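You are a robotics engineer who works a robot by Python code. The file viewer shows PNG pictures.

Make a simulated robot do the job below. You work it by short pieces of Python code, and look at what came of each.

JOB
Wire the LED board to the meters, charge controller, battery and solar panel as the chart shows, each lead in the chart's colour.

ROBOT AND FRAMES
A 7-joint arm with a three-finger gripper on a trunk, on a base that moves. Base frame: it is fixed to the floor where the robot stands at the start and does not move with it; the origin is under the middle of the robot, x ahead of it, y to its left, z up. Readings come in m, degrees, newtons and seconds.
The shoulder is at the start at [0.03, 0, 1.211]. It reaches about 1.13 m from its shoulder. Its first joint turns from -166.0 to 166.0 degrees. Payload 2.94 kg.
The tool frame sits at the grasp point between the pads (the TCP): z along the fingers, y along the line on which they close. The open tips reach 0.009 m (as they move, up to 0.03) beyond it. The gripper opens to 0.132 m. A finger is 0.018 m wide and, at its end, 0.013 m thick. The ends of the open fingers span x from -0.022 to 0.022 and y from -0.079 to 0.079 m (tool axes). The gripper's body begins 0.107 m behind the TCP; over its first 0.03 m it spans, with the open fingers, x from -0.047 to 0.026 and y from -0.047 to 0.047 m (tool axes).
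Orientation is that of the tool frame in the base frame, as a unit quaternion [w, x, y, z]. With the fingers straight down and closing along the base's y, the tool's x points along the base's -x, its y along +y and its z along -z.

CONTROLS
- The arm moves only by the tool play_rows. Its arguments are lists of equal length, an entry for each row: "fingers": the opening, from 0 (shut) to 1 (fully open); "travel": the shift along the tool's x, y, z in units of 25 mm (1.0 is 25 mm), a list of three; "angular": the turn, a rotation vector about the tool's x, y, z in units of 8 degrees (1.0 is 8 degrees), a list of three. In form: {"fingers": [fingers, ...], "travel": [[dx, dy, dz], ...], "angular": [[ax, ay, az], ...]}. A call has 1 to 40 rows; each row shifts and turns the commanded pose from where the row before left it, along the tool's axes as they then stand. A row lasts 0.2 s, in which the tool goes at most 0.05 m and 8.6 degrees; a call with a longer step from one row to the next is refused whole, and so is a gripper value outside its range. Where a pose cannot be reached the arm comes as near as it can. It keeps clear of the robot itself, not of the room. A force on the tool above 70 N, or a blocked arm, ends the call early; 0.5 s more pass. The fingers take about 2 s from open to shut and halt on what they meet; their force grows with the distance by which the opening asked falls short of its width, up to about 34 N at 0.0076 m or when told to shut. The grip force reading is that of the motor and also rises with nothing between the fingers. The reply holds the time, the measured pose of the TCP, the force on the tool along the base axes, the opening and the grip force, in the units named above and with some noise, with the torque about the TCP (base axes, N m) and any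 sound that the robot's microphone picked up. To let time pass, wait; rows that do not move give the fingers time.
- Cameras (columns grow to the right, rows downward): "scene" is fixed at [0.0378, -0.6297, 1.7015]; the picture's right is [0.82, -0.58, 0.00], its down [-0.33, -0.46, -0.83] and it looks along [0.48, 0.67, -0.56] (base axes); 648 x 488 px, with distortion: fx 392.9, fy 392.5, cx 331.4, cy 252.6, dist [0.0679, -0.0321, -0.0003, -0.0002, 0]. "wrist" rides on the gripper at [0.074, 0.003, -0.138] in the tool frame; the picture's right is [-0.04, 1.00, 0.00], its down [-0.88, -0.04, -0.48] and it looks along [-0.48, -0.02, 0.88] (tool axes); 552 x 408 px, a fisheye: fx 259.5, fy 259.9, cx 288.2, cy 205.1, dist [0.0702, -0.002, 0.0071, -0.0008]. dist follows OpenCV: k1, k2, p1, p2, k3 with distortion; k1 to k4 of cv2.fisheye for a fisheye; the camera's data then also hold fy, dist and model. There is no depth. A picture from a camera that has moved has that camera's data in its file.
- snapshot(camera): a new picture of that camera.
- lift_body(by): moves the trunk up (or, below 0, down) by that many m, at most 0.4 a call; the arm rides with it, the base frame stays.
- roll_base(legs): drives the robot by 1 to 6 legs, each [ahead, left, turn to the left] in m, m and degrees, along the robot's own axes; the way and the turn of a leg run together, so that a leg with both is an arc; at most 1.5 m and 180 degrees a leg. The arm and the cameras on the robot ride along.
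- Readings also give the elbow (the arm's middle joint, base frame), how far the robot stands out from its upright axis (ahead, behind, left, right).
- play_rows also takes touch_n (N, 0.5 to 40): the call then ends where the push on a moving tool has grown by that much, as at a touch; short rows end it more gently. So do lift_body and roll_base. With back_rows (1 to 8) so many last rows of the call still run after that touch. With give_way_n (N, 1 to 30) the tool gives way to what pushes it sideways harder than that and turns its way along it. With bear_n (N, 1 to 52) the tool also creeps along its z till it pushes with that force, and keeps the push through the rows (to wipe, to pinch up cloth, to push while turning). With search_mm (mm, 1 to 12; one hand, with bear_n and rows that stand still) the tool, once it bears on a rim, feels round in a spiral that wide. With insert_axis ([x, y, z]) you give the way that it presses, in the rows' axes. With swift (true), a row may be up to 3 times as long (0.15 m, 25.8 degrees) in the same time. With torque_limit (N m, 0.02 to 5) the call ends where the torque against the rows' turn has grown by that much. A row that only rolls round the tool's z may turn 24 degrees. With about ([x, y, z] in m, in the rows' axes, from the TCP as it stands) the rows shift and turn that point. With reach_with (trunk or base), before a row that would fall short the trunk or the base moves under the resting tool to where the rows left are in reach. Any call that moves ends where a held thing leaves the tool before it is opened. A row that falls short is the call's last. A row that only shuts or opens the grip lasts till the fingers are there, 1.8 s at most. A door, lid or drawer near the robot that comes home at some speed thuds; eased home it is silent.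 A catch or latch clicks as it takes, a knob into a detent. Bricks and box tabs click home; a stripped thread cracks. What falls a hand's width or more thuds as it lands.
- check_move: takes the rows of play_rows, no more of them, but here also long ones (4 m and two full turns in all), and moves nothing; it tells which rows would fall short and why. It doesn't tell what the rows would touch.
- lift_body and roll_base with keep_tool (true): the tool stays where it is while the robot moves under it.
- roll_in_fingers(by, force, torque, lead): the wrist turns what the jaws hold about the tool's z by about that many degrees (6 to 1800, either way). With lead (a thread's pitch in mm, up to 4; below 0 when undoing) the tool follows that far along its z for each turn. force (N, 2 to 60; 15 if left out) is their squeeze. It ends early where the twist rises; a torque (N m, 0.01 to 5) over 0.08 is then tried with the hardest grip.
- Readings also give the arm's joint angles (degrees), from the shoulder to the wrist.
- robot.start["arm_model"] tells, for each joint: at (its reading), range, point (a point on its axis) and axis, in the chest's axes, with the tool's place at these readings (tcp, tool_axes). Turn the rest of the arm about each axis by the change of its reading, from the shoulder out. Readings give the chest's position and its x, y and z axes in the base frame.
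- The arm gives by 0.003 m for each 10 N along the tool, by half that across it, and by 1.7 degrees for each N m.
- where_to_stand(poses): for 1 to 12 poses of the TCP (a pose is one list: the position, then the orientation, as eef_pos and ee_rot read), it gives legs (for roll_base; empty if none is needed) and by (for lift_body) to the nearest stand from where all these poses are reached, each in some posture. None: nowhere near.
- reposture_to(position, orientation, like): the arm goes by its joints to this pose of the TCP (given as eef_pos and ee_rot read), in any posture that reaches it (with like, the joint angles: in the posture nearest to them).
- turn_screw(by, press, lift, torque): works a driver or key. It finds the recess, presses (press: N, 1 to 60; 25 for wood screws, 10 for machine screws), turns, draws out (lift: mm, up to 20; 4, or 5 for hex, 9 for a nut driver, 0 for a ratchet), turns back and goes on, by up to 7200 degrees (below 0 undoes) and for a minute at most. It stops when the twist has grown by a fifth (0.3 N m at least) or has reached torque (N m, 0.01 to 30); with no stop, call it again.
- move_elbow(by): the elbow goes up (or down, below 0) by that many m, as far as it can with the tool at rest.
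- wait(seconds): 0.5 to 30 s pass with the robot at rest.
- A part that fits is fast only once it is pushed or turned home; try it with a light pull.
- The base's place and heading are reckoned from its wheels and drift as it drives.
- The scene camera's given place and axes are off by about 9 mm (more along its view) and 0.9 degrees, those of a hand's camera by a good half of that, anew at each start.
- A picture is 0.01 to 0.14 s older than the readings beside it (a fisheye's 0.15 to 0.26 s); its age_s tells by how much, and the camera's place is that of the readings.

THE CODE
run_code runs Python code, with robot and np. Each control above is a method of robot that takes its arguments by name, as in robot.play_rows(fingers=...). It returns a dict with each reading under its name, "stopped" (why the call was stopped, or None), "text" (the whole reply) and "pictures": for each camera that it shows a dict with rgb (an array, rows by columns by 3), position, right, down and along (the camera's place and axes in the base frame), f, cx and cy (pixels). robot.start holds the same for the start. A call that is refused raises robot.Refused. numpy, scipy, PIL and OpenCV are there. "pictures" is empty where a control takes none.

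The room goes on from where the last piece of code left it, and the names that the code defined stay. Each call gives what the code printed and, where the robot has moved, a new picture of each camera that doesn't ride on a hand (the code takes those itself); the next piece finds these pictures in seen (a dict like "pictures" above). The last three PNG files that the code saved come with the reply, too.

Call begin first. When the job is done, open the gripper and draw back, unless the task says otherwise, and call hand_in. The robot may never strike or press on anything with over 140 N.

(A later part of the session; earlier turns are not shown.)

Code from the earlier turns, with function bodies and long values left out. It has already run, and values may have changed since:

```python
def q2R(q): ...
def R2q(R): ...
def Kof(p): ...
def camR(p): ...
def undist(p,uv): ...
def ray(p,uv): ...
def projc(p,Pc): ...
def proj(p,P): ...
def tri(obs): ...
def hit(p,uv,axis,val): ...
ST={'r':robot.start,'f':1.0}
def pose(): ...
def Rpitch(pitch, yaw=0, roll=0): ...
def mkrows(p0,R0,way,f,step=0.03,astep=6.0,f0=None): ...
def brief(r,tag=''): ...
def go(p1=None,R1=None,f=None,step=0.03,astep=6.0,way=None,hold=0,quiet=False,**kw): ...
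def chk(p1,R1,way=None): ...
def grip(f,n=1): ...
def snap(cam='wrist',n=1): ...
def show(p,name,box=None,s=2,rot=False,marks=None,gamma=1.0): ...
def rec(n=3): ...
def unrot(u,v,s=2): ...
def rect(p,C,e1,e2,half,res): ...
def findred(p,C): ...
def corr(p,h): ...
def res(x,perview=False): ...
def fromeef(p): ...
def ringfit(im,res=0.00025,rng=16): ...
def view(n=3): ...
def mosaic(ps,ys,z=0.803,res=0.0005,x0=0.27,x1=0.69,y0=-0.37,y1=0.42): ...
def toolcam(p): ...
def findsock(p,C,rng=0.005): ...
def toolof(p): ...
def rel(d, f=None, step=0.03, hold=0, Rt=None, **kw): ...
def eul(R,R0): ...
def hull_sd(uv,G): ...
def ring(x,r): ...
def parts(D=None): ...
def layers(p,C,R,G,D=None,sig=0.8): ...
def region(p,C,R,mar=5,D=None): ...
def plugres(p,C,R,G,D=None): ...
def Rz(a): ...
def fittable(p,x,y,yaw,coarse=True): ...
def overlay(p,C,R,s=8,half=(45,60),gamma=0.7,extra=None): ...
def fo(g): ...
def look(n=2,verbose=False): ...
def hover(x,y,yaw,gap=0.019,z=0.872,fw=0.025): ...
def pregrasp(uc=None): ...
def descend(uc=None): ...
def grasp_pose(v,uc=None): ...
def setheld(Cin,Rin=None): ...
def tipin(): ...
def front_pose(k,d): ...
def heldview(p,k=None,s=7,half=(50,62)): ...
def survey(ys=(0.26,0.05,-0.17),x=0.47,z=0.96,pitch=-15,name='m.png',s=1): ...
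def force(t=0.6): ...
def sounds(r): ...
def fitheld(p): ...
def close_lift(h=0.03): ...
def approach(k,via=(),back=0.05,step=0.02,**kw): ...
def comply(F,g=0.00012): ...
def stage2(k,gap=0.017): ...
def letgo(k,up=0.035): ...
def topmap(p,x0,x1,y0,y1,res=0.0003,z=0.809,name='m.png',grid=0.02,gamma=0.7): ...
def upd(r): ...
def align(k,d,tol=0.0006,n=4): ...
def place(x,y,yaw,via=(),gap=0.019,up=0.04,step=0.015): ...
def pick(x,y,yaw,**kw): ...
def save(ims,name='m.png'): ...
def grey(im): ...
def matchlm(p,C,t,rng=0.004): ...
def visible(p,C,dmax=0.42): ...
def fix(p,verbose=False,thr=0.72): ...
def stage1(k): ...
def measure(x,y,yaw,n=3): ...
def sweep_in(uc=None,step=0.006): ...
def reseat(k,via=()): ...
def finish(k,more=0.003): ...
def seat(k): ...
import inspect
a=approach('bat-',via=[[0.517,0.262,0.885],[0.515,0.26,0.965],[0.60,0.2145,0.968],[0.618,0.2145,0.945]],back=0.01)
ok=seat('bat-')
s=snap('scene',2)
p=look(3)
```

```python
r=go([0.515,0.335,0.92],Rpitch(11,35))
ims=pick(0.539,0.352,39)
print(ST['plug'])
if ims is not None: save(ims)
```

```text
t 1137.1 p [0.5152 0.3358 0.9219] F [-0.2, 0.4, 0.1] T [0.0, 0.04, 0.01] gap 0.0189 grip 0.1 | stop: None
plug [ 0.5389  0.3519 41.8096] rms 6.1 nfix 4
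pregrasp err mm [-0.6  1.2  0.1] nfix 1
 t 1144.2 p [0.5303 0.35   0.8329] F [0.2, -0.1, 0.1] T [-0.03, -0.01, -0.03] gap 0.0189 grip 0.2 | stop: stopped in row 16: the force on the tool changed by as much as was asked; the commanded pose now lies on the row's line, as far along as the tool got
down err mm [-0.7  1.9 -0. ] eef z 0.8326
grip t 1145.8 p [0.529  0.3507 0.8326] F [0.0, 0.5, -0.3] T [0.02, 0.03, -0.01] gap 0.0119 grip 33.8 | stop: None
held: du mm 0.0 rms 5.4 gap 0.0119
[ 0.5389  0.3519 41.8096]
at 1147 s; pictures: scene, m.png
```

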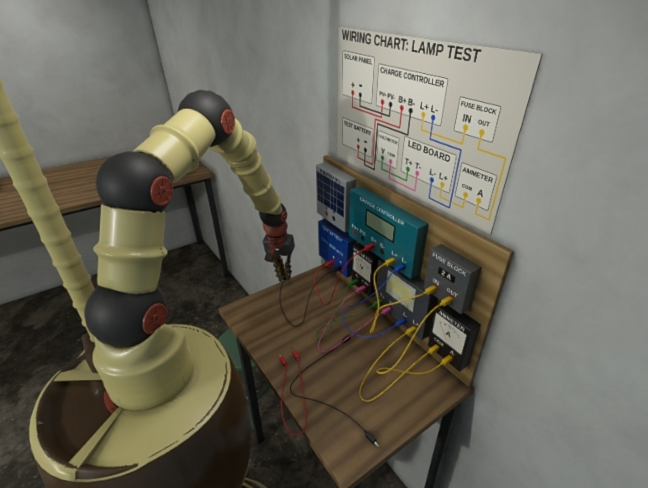

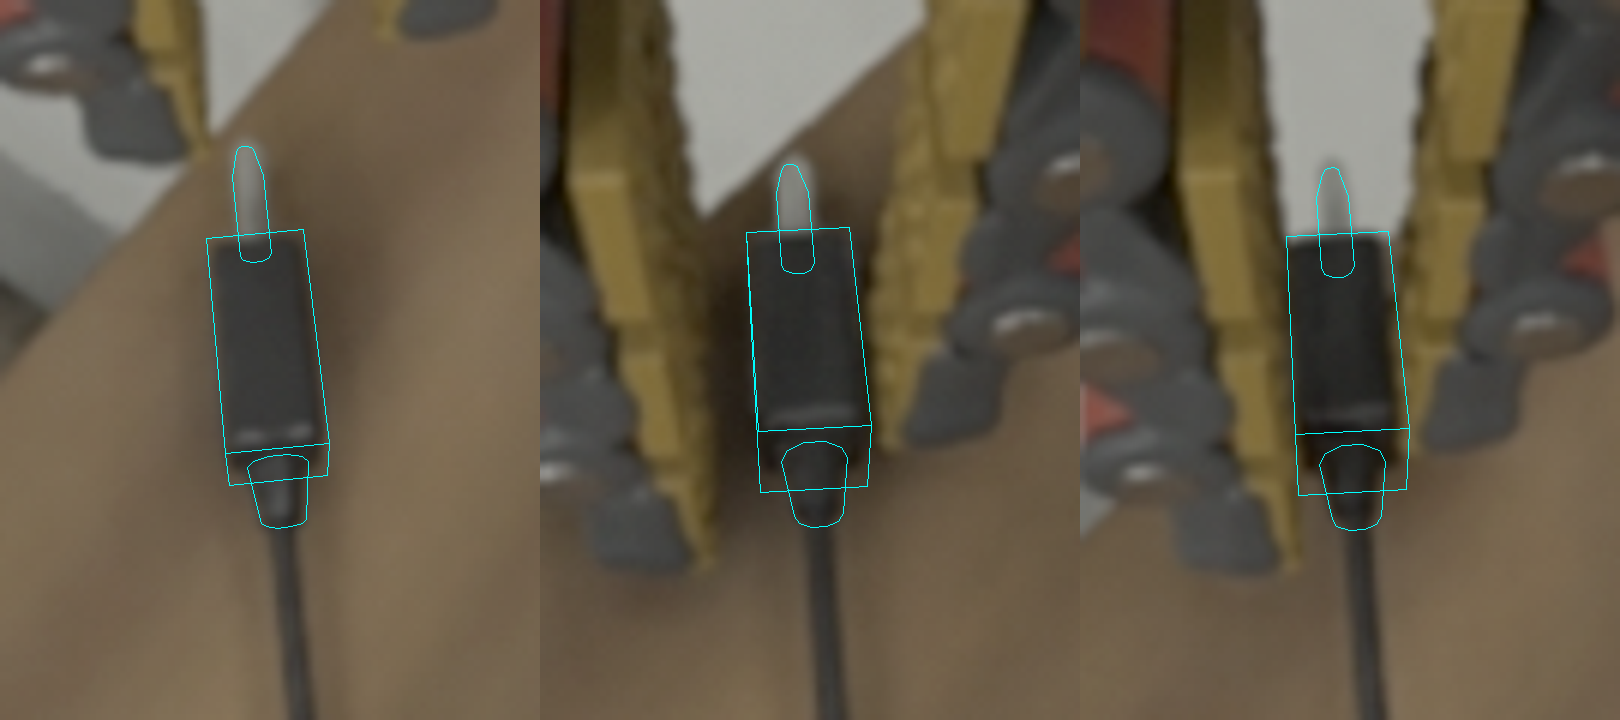

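```python
r=go(way=[([0.53,0.335,0.95],Rpitch(11,25)),([0.55,0.29,1.08],Rpitch(11,0))],step=0.025)
a=approach('B-',via=[[0.58,0.2,1.15],[0.595,0.08,1.16],[0.605,0.024,1.155]],back=0.02)
s=snap('scene',2)
show(s,'s.png',(275,200,440,340),7,gamma=0.7)
save([a])
```

```text
t 1150.5 p [0.5491 0.2878 1.0793] F [-0.7, -0.2, 0.5] T [0.01, -0.07, 0.02] gap 0.0119 grip 33.7 | stop: None
  joints [-2.6, 6.3, 30.0, 92.5, -1.0, 40.0, 3.6] F [0.5, -0.9, -0.8]
  align B- tip err mm [ 7.6 -1.  -0.4] deg [0.1 0.1 0.2] nfix 29
  align B- tip err mm [-0.8 -0.6  0.7] deg [0.1 0.1 0.2] nfix 30
  align B- tip err mm [-0.8  0.4  0.1] deg [0.1 0.1 0.2] nfix 30
at 1159 s; pictures: scene, s.png, m.png
```

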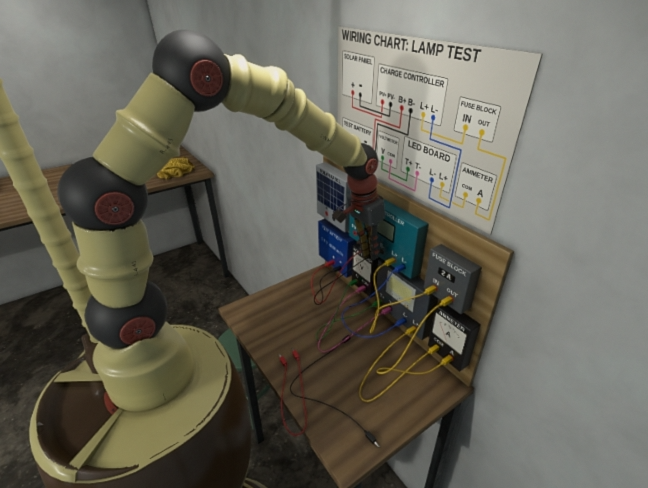

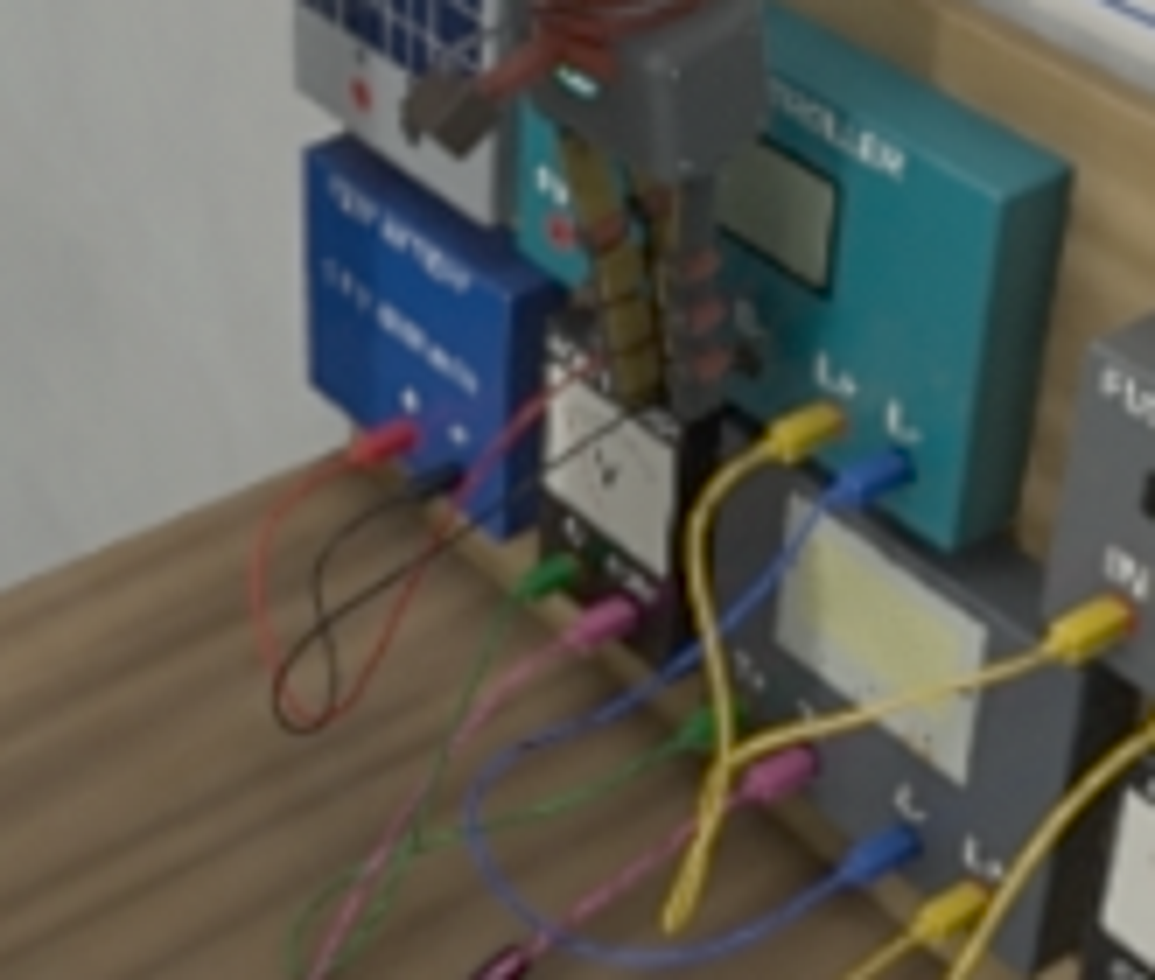

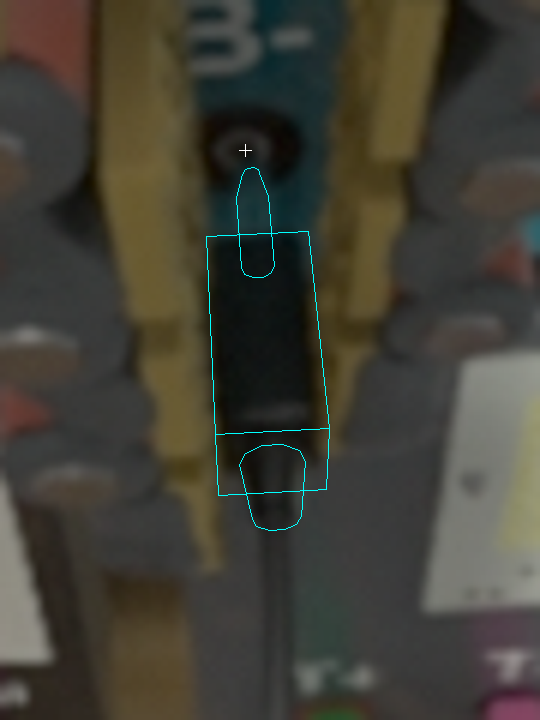

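```python
ok=seat('B-'); print(ok)
s=snap('scene',2)
show(s,'s.png',(275,200,440,340),7,gamma=0.7)
```

```text
stage1 [[-1.2, 1.6, 0.1], [-0.9, 3.4, -0.9], [-2.9, 2.6, 0.4], [-2.0, 2.3, -0.4], [-3.2, -0.7, -1.3], [-5.1, 0.2, 0.0]] 
  depth mm [ 8.9  0.5 -0.2] nfix 27
grip t 1171.5 p [0.648  0.0235 1.1016] F [-0.1, -0.7, 0.3] T [0.02, 0.0, 0.0] gap 0.0171 grip 0.0 | stop: None
grip t 1174.0 p [0.6397 0.0243 1.0986] F [-1.6, 0.3, 0.0] T [-0.01, 0.09, 0.04] gap 0.012 grip 33.8 | stop: None
   HEARD snap t 1179.2
  stage2 [(-7.2, 0.6402), (-7.8, 0.6393), (-10.6, 0.6401), (-6.7, 0.6436), (-7.8, 0.6437), (-8.0, 0.644), (-15.7, 0.6441), (-18.2, 0.6442)] F [-18.2   0.3   4.1] 
  finger clearance mm 5.1 gap 0.012
grip t 1187.2 p [0.6443 0.0233 1.0997] F [0.1, 0.7, 1.0] T [-0.01, -0.03, 0.0] gap 0.0189 grip 0.0 | stop: None
True
at 1189 s; pictures: scene, m.png, s.png
```

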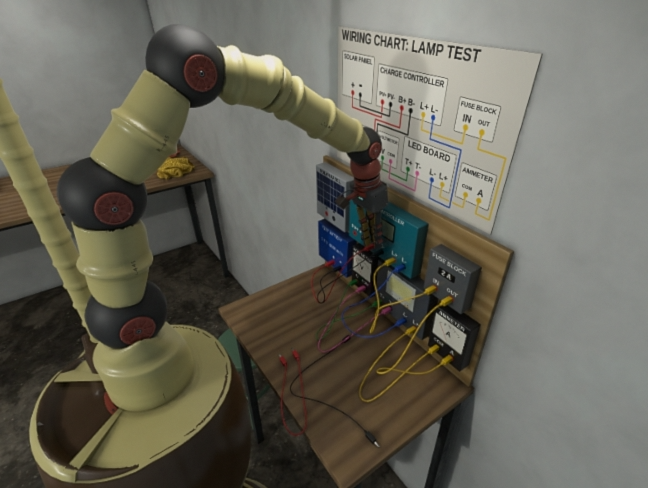

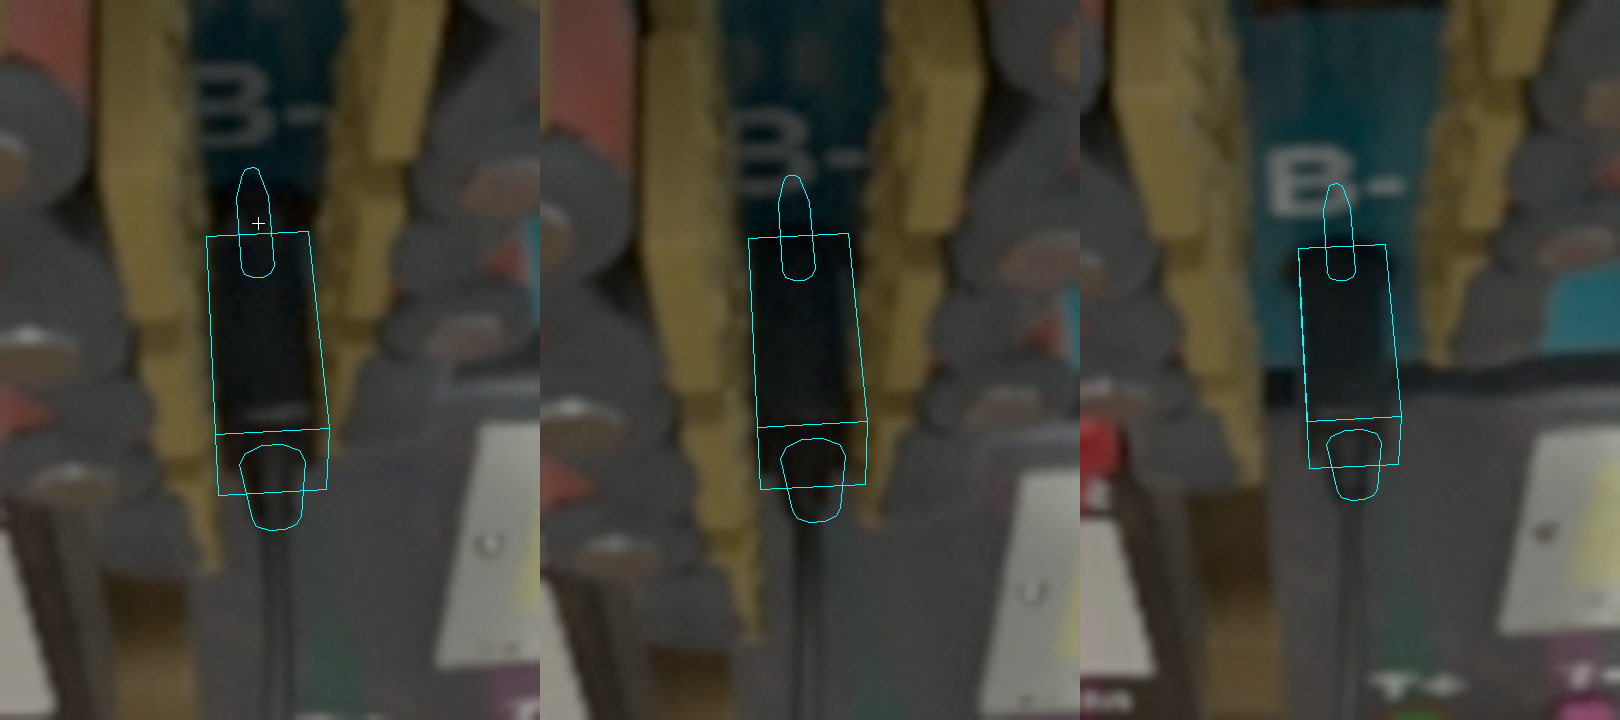

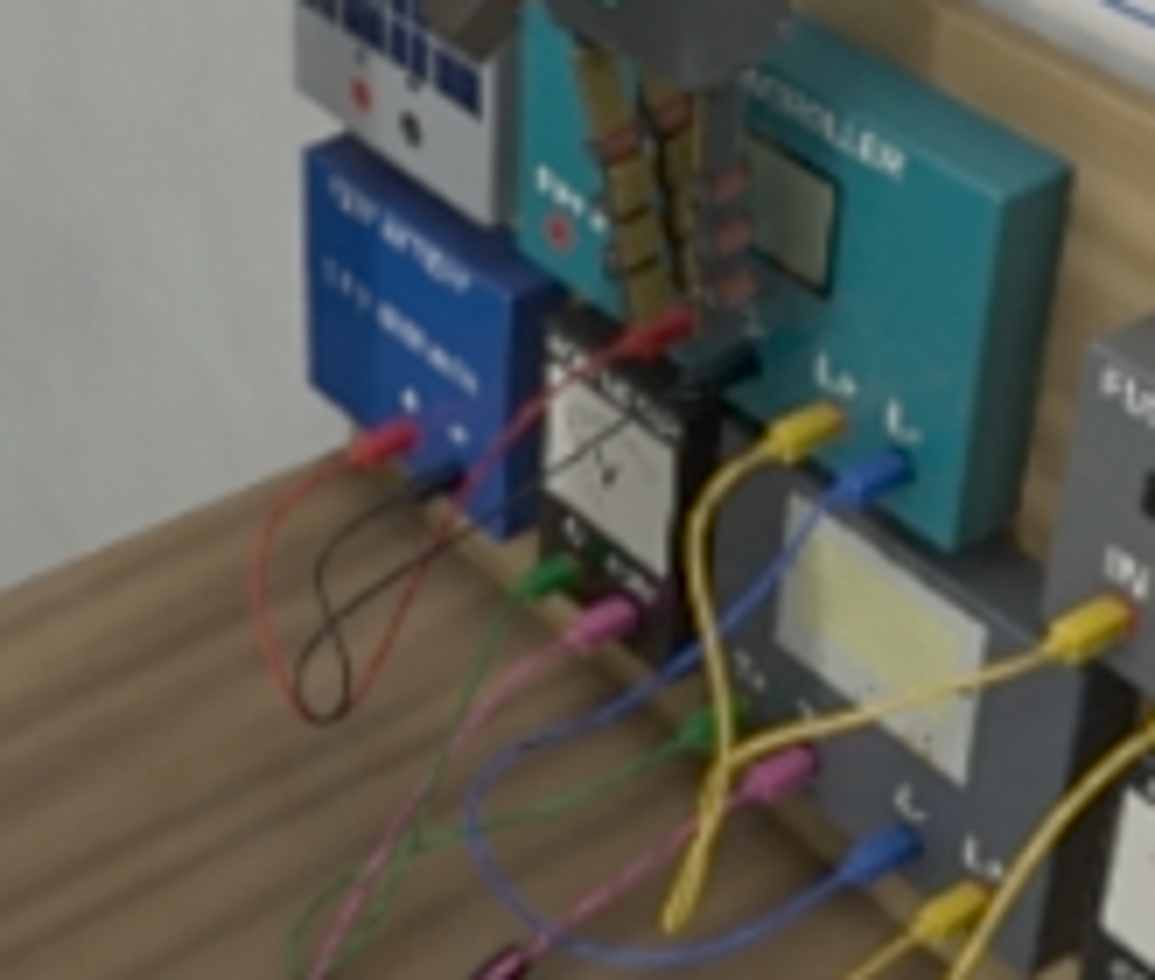

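```python
r=go(way=[([0.60,0.023,1.16],Rpitch(11,0)),([0.45,0.02,1.14],Rpitch(0,0)),([0.43,0.0,1.02],Rpitch(-10,0))],hold=2)
p=look(3)
topmap(p,0.24,0.64,-0.33,0.38,res=0.0005,name='m.png')
show(p,'w.png',None,2,rot=True,gamma=0.7)
show(snap('scene',3),'s.png',(215,230,495,480),5,gamma=0.7)
```

```text
t 1192.3 p [ 0.4306 -0.0003  1.0178] F [-0.2, -0.5, 0.1] T [0.02, 0.0, 0.0] gap 0.0189 grip 0.1 | stop: None
map: x=0.6400-row*0.0005, y=0.3800-col*0.0005
at 1193 s; pictures: scene, m.png, w.png, s.png
```

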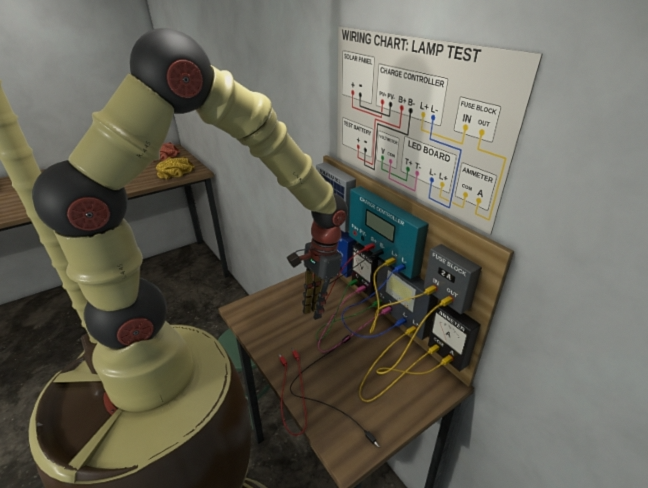

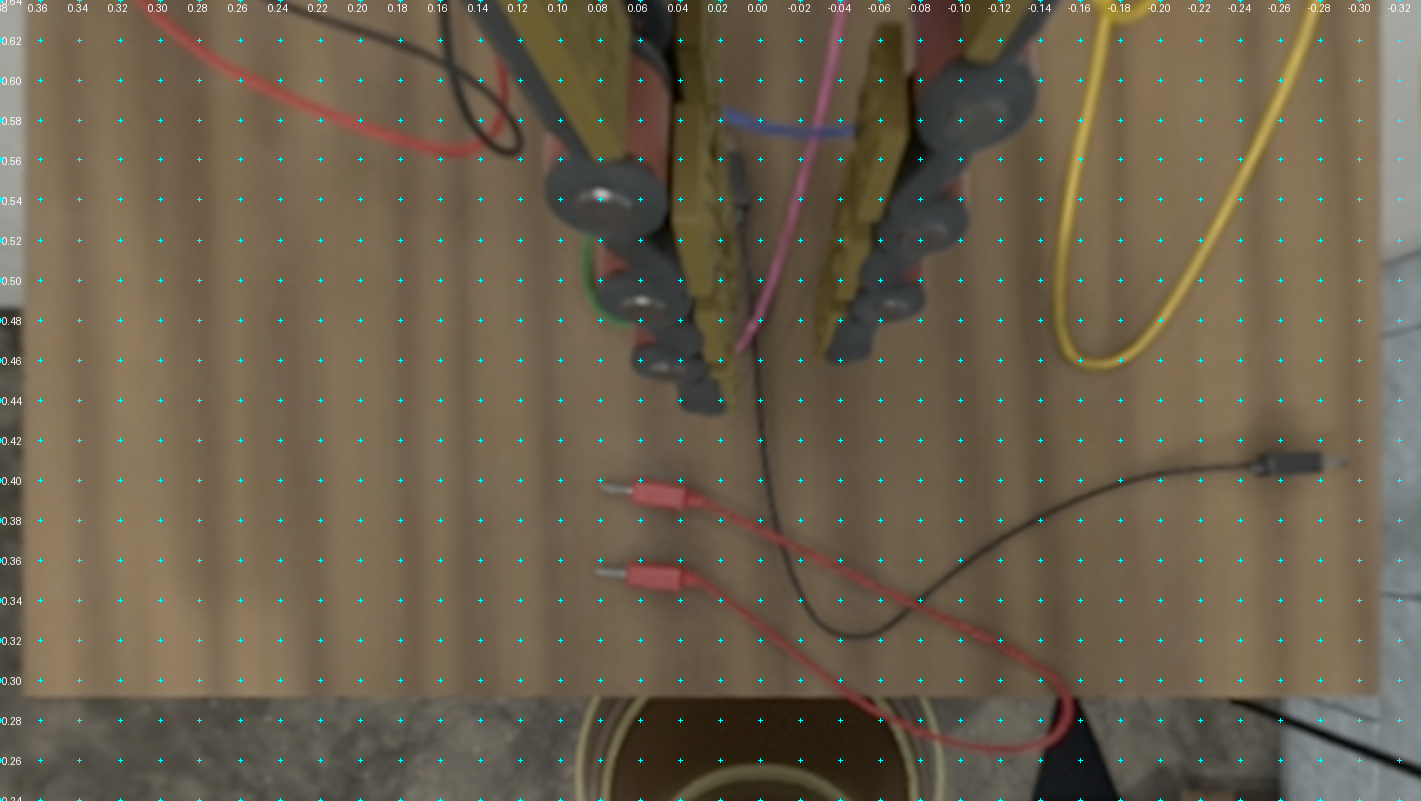

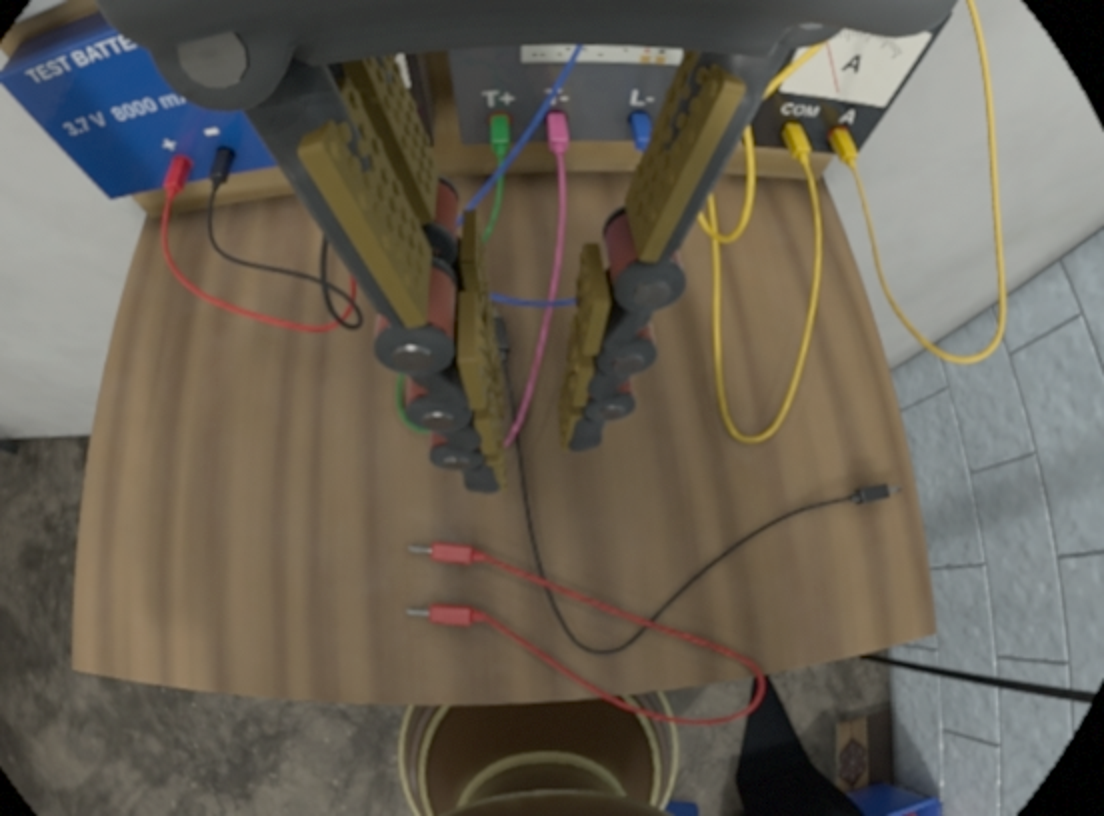

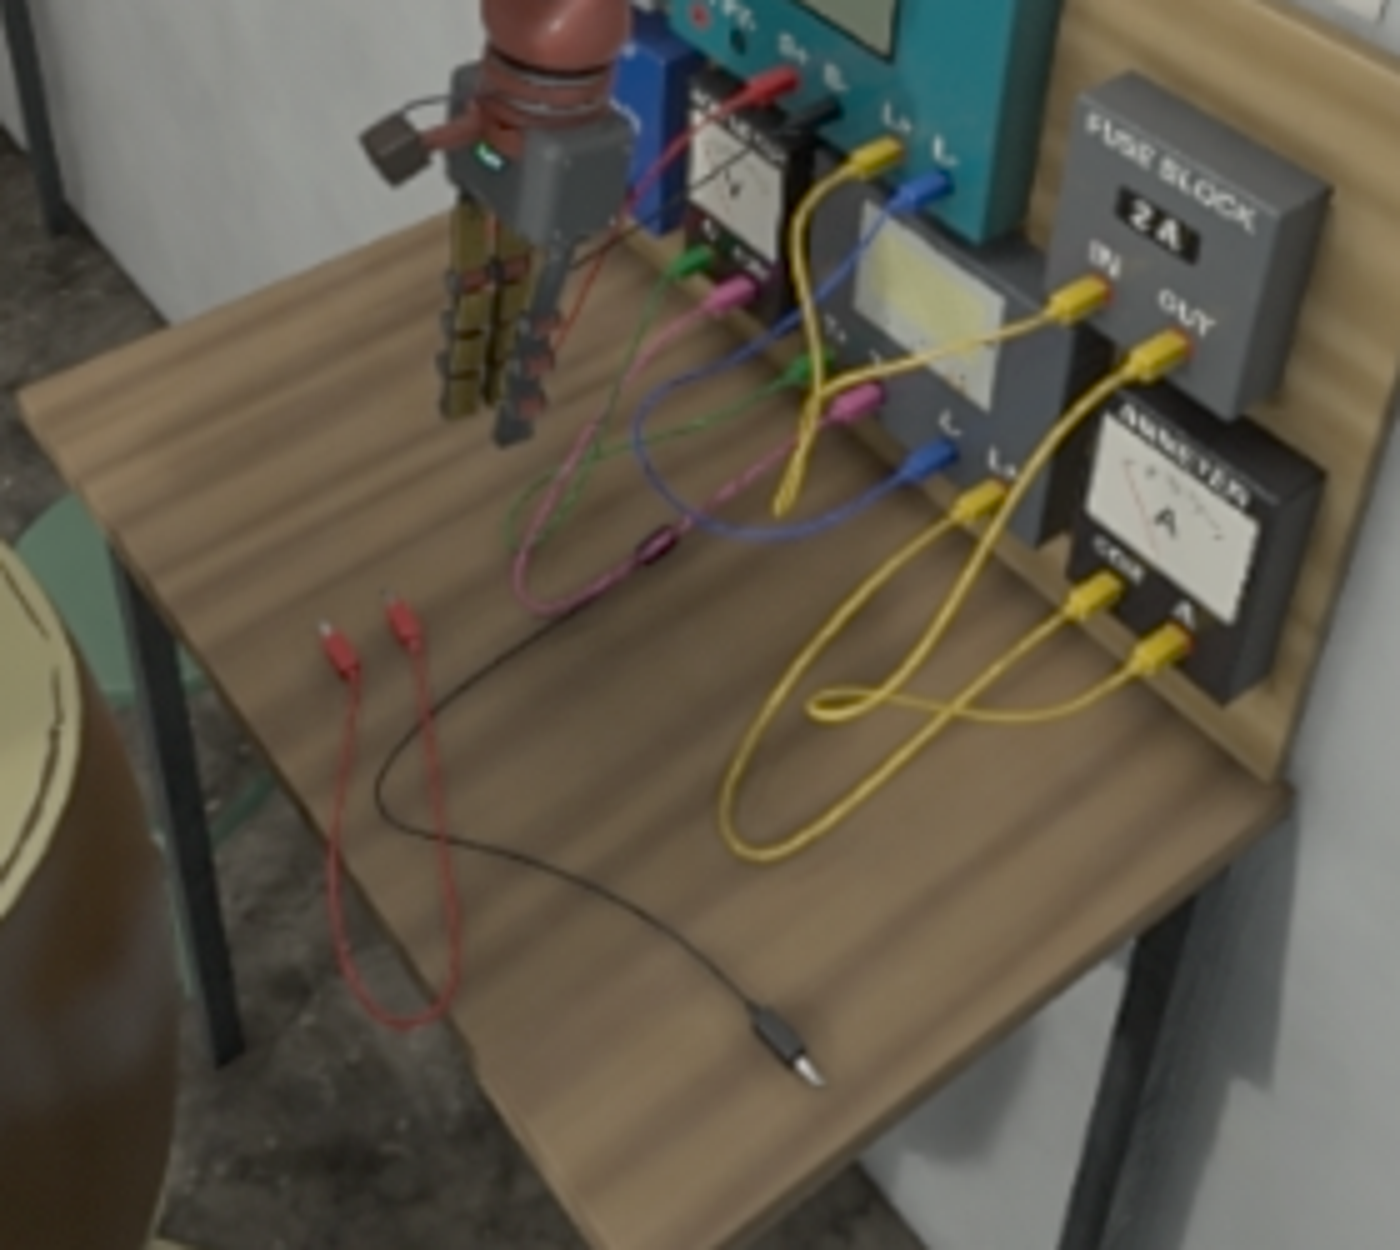

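```python
r=go([0.392,0.03,0.92],Rpitch(11,85))
ims=pick(0.393,0.05,85)
print(ST['plug'], ST['r'].get('joint_angles', None) if isinstance(ST['r'],dict) else None)
if ims is not None: save(ims)
print([k for k in ST['r'].keys()])
```

```text
t 1196.2 p [0.3887 0.0306 0.92  ] F [0.1, -0.3, 0.1] T [0.01, 0.0, 0.02] gap 0.0189 grip 0.0 | stop: None
plug [ 0.3939  0.0517 81.4588] rms 6.1 nfix 2
pregrasp err mm [-0.2  0.6  1.9] nfix 1
 t 1203.1 p [0.3906 0.045  0.8327] F [-0.8, 0.3, 2.1] T [-0.03, 0.03, -0.03] gap 0.0189 grip 0.4 | stop: stopped in row 17: the force on the tool changed by as much as was asked; the commanded pose now lies on the row's line, as far along as the tool got
down err mm [ 1.2  2.6 -0.8] eef z 0.8327
grip t 1204.9 p [0.3901 0.0448 0.8325] F [-0.1, 0.0, 0.7] T [0.03, -0.03, 0.0] gap 0.0119 grip 33.4 | stop: None
held: du mm -1.0 rms 7.8 gap 0.0119
[ 0.3939  0.0517 81.4588] None
['stopped', 'text', 't', 'eef_pos', 'ee_rot', 'ft_force', 'mean force', 'wrist_torque', 'finger_gap', 'grip_force', 'joint angles', 'elbow', 'trunk travel left (down, up)', 'robot x, y, heading', 'stands out', 'chest position', 'chest axes', 'pictures']
at 1206 s; pictures: scene, m.png
```

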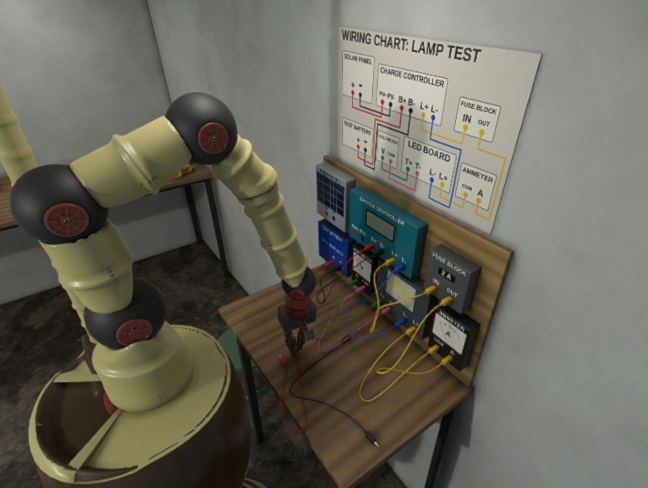

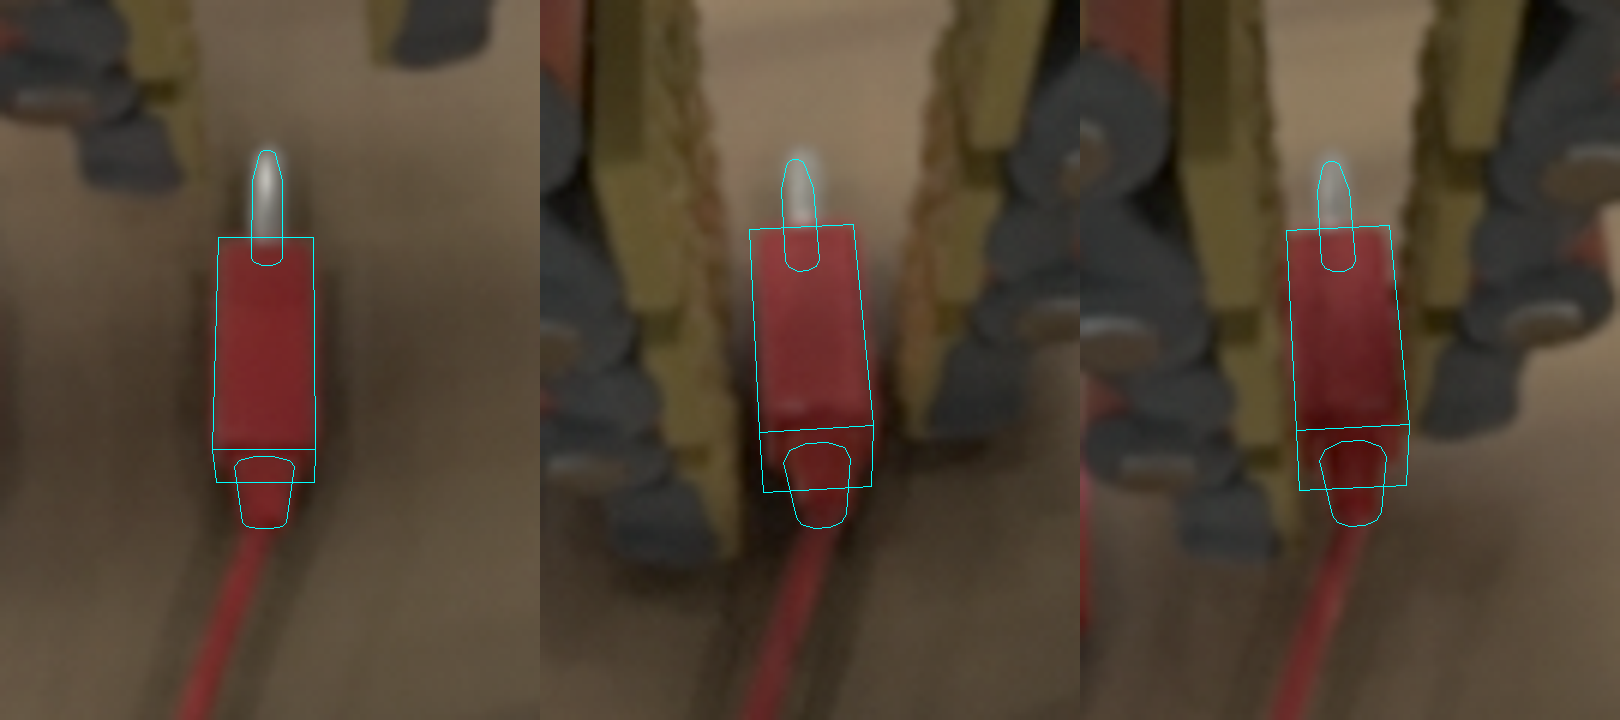

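```python
out=place(0.415,0.31,70,via=[[0.405,0.12,0.865,80],[0.41,0.27,0.865,72]])
print(ST['r']['joint angles'])
show(snap('scene',3),'s.png',(205,250,425,460),5,gamma=0.7)
```

```text
t 1213.3 p [0.4122 0.3013 0.8317] F [-0.9, 0.8, 0.9] T [0.06, 0.0, 0.0] gap 0.0119 grip 34.0 | stop: stopped in row 8: the force on the tool changed by as much as was asked; the commanded pose now lies on the row's line, as far along as the tool got
grip t 1214.2 p [0.4128 0.3019 0.8332] F [0.0, -1.3, 2.3] T [0.0, 0.03, 0.04] gap 0.0193 grip 0.0 | stop: None
[-34.9, 15.2, 43.2, 103.5, 35.0, 10.6, -68.9]
at 1216 s; pictures: scene, s.png
```

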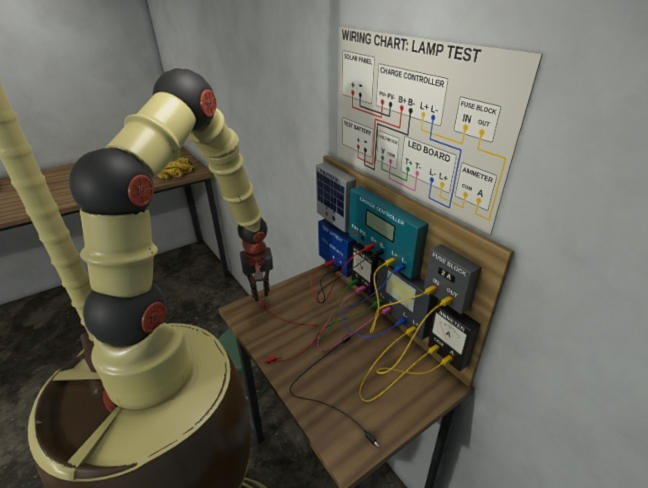

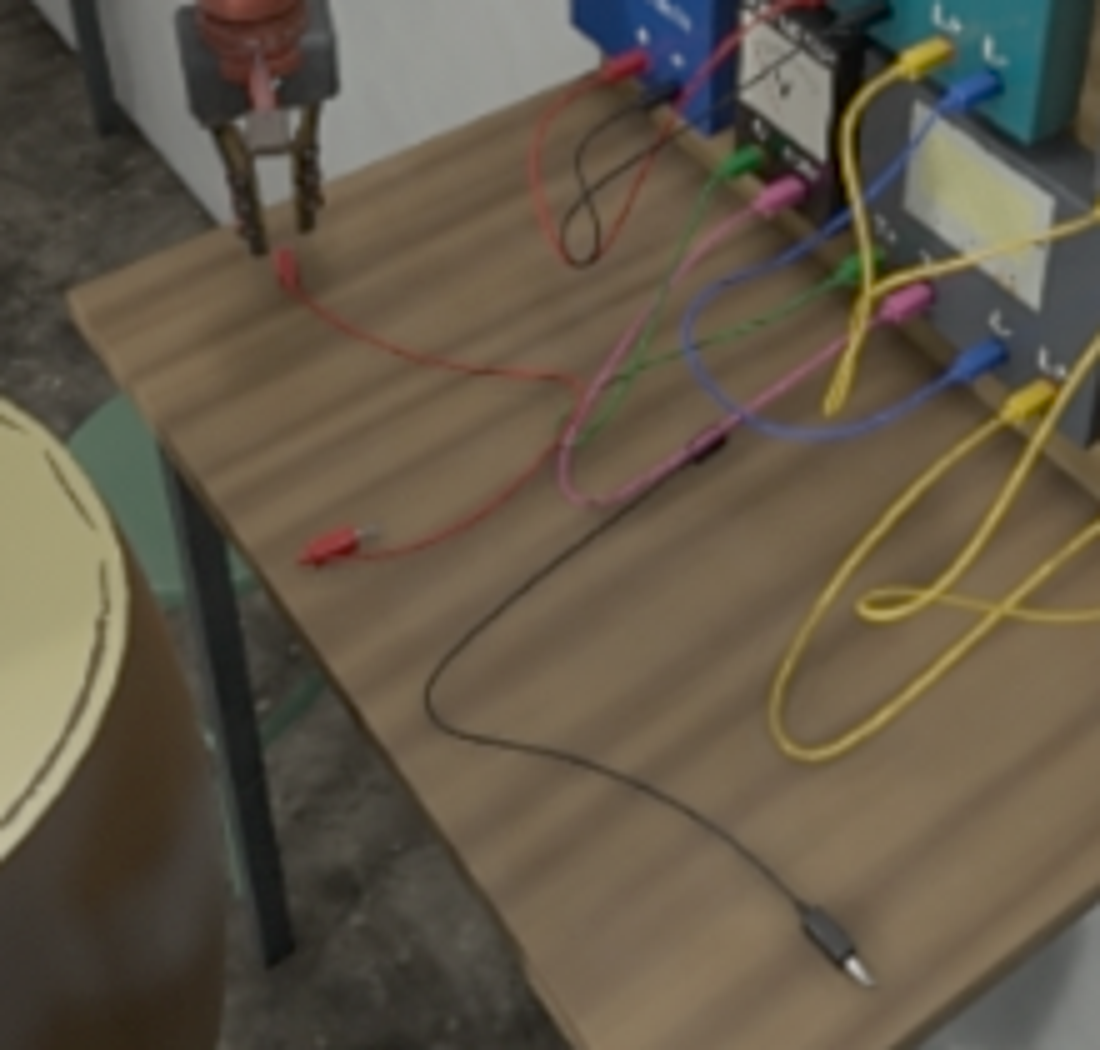

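```python
r=go(way=[([0.41,0.28,0.93],Rpitch(11,60)),([0.37,0.12,0.94],Rpitch(5,20)),([0.37,0.09,0.93],Rpitch(5,0))],hold=2)
p=look(3)
topmap(p,0.27,0.55,-0.06,0.36,res=0.0003,name='m.png')
show(p,'w.png',None,2,rot=True,gamma=0.7)
show(snap('scene',3),'s.png',(205,250,425,460),5,gamma=0.7)
```

```text
t 1219.3 p [0.3717 0.0892 0.929 ] F [-0.3, 0.1, -0.6] T [-0.02, -0.01, -0.01] gap 0.0193 grip 0.0 | stop: None
map: x=0.5501-row*0.0003, y=0.3600-col*0.0003
at 1220 s; pictures: scene, m.png, w.png, s.png
```

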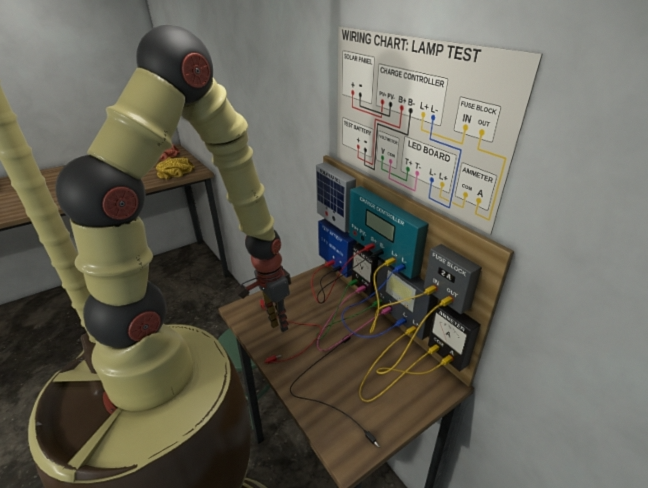

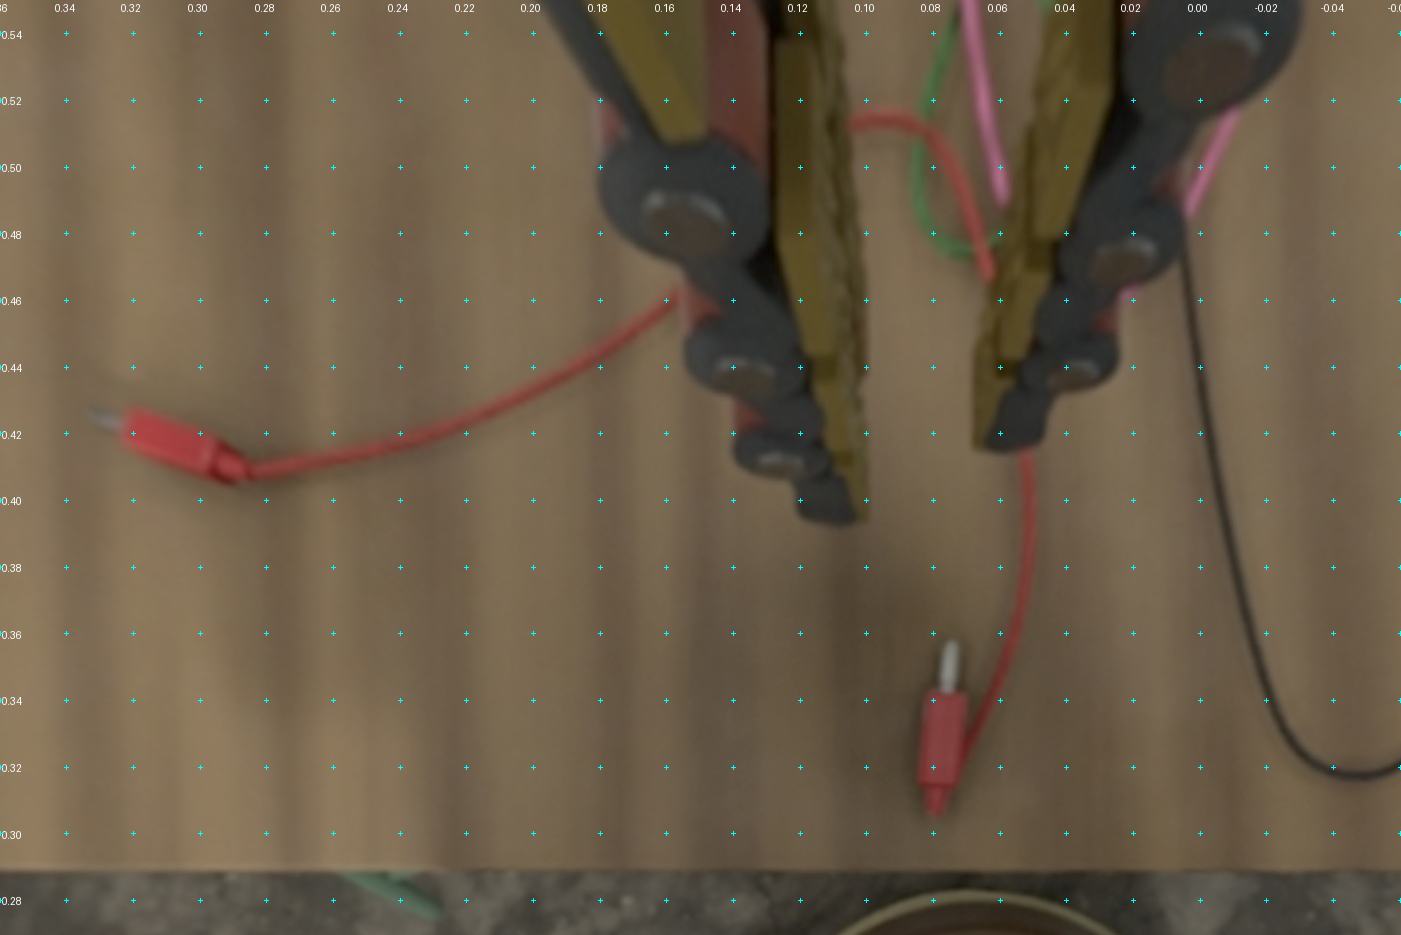

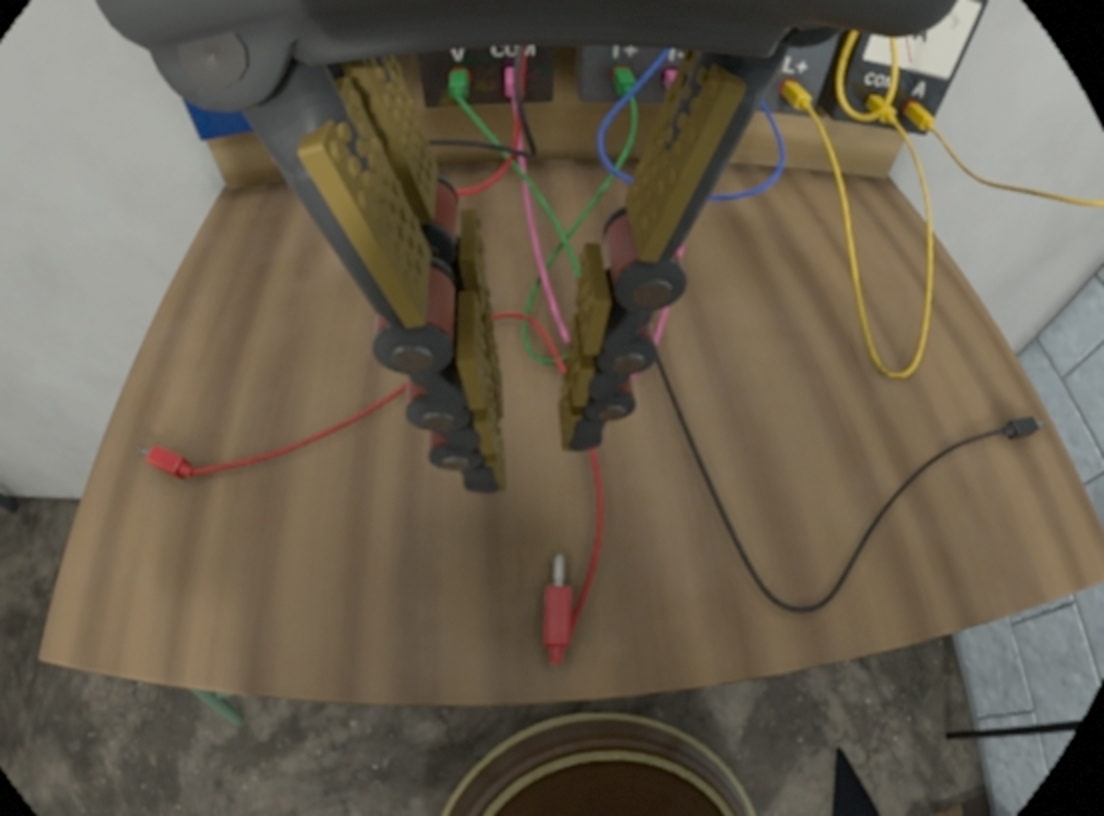

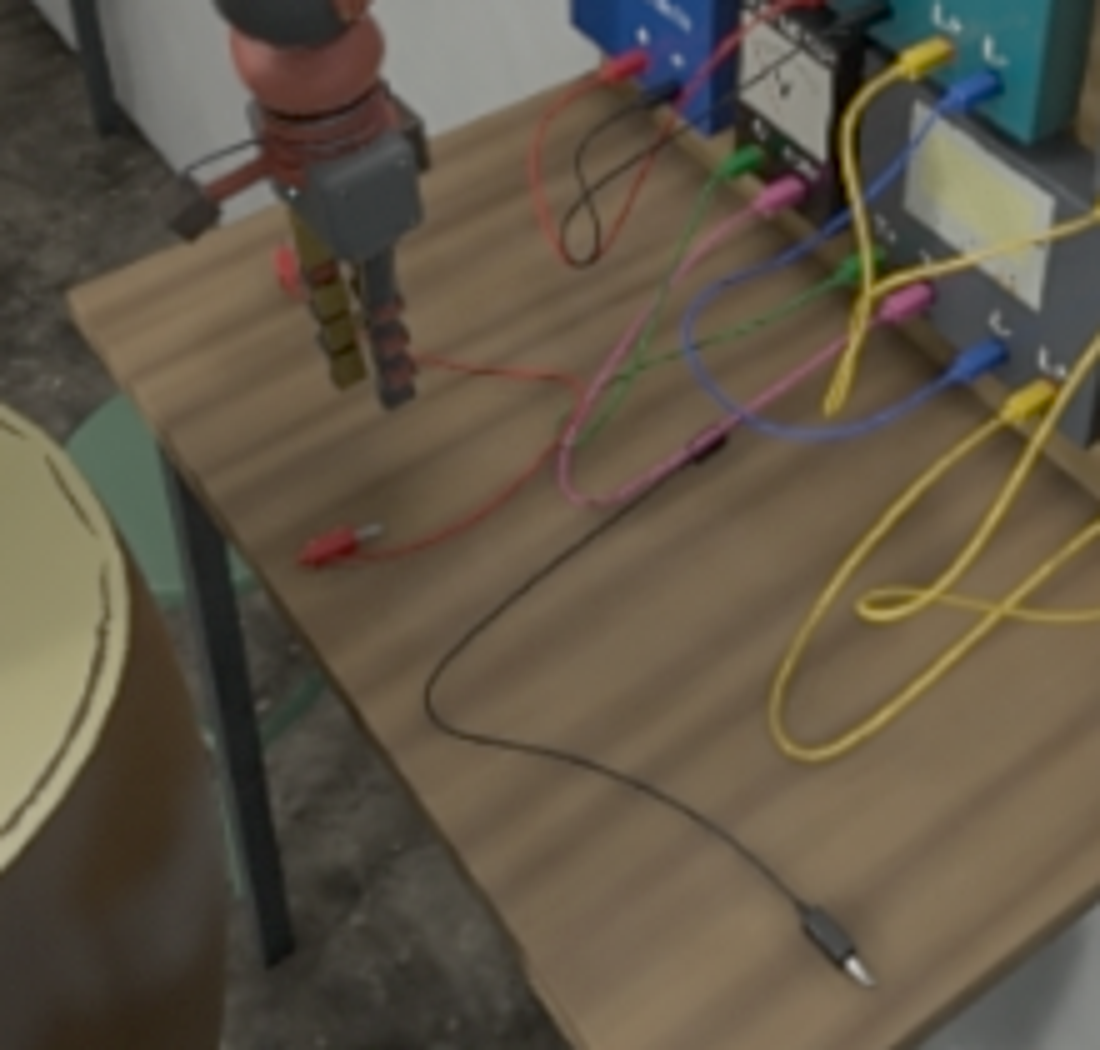

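```python
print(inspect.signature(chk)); 
r=go([0.325,0.077,0.90],Rpitch(11,-5))
hover(0.329,0.077,-5)
a=measure(0.329,0.077,-5)
print(ST['plug'], ST['r']['joint angles'], ST['r']['stands out'])
save([a])
show(snap('scene',3),'s.png',(205,250,425,460),5,gamma=0.7)
```

```text
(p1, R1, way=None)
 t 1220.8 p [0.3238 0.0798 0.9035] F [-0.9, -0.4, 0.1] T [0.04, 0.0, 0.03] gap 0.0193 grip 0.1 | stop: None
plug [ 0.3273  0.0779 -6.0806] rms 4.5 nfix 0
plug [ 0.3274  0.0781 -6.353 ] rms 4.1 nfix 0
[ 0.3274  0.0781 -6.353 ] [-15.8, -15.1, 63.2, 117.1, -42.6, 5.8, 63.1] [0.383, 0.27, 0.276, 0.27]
at 1223 s; pictures: scene, m.png, s.png
```

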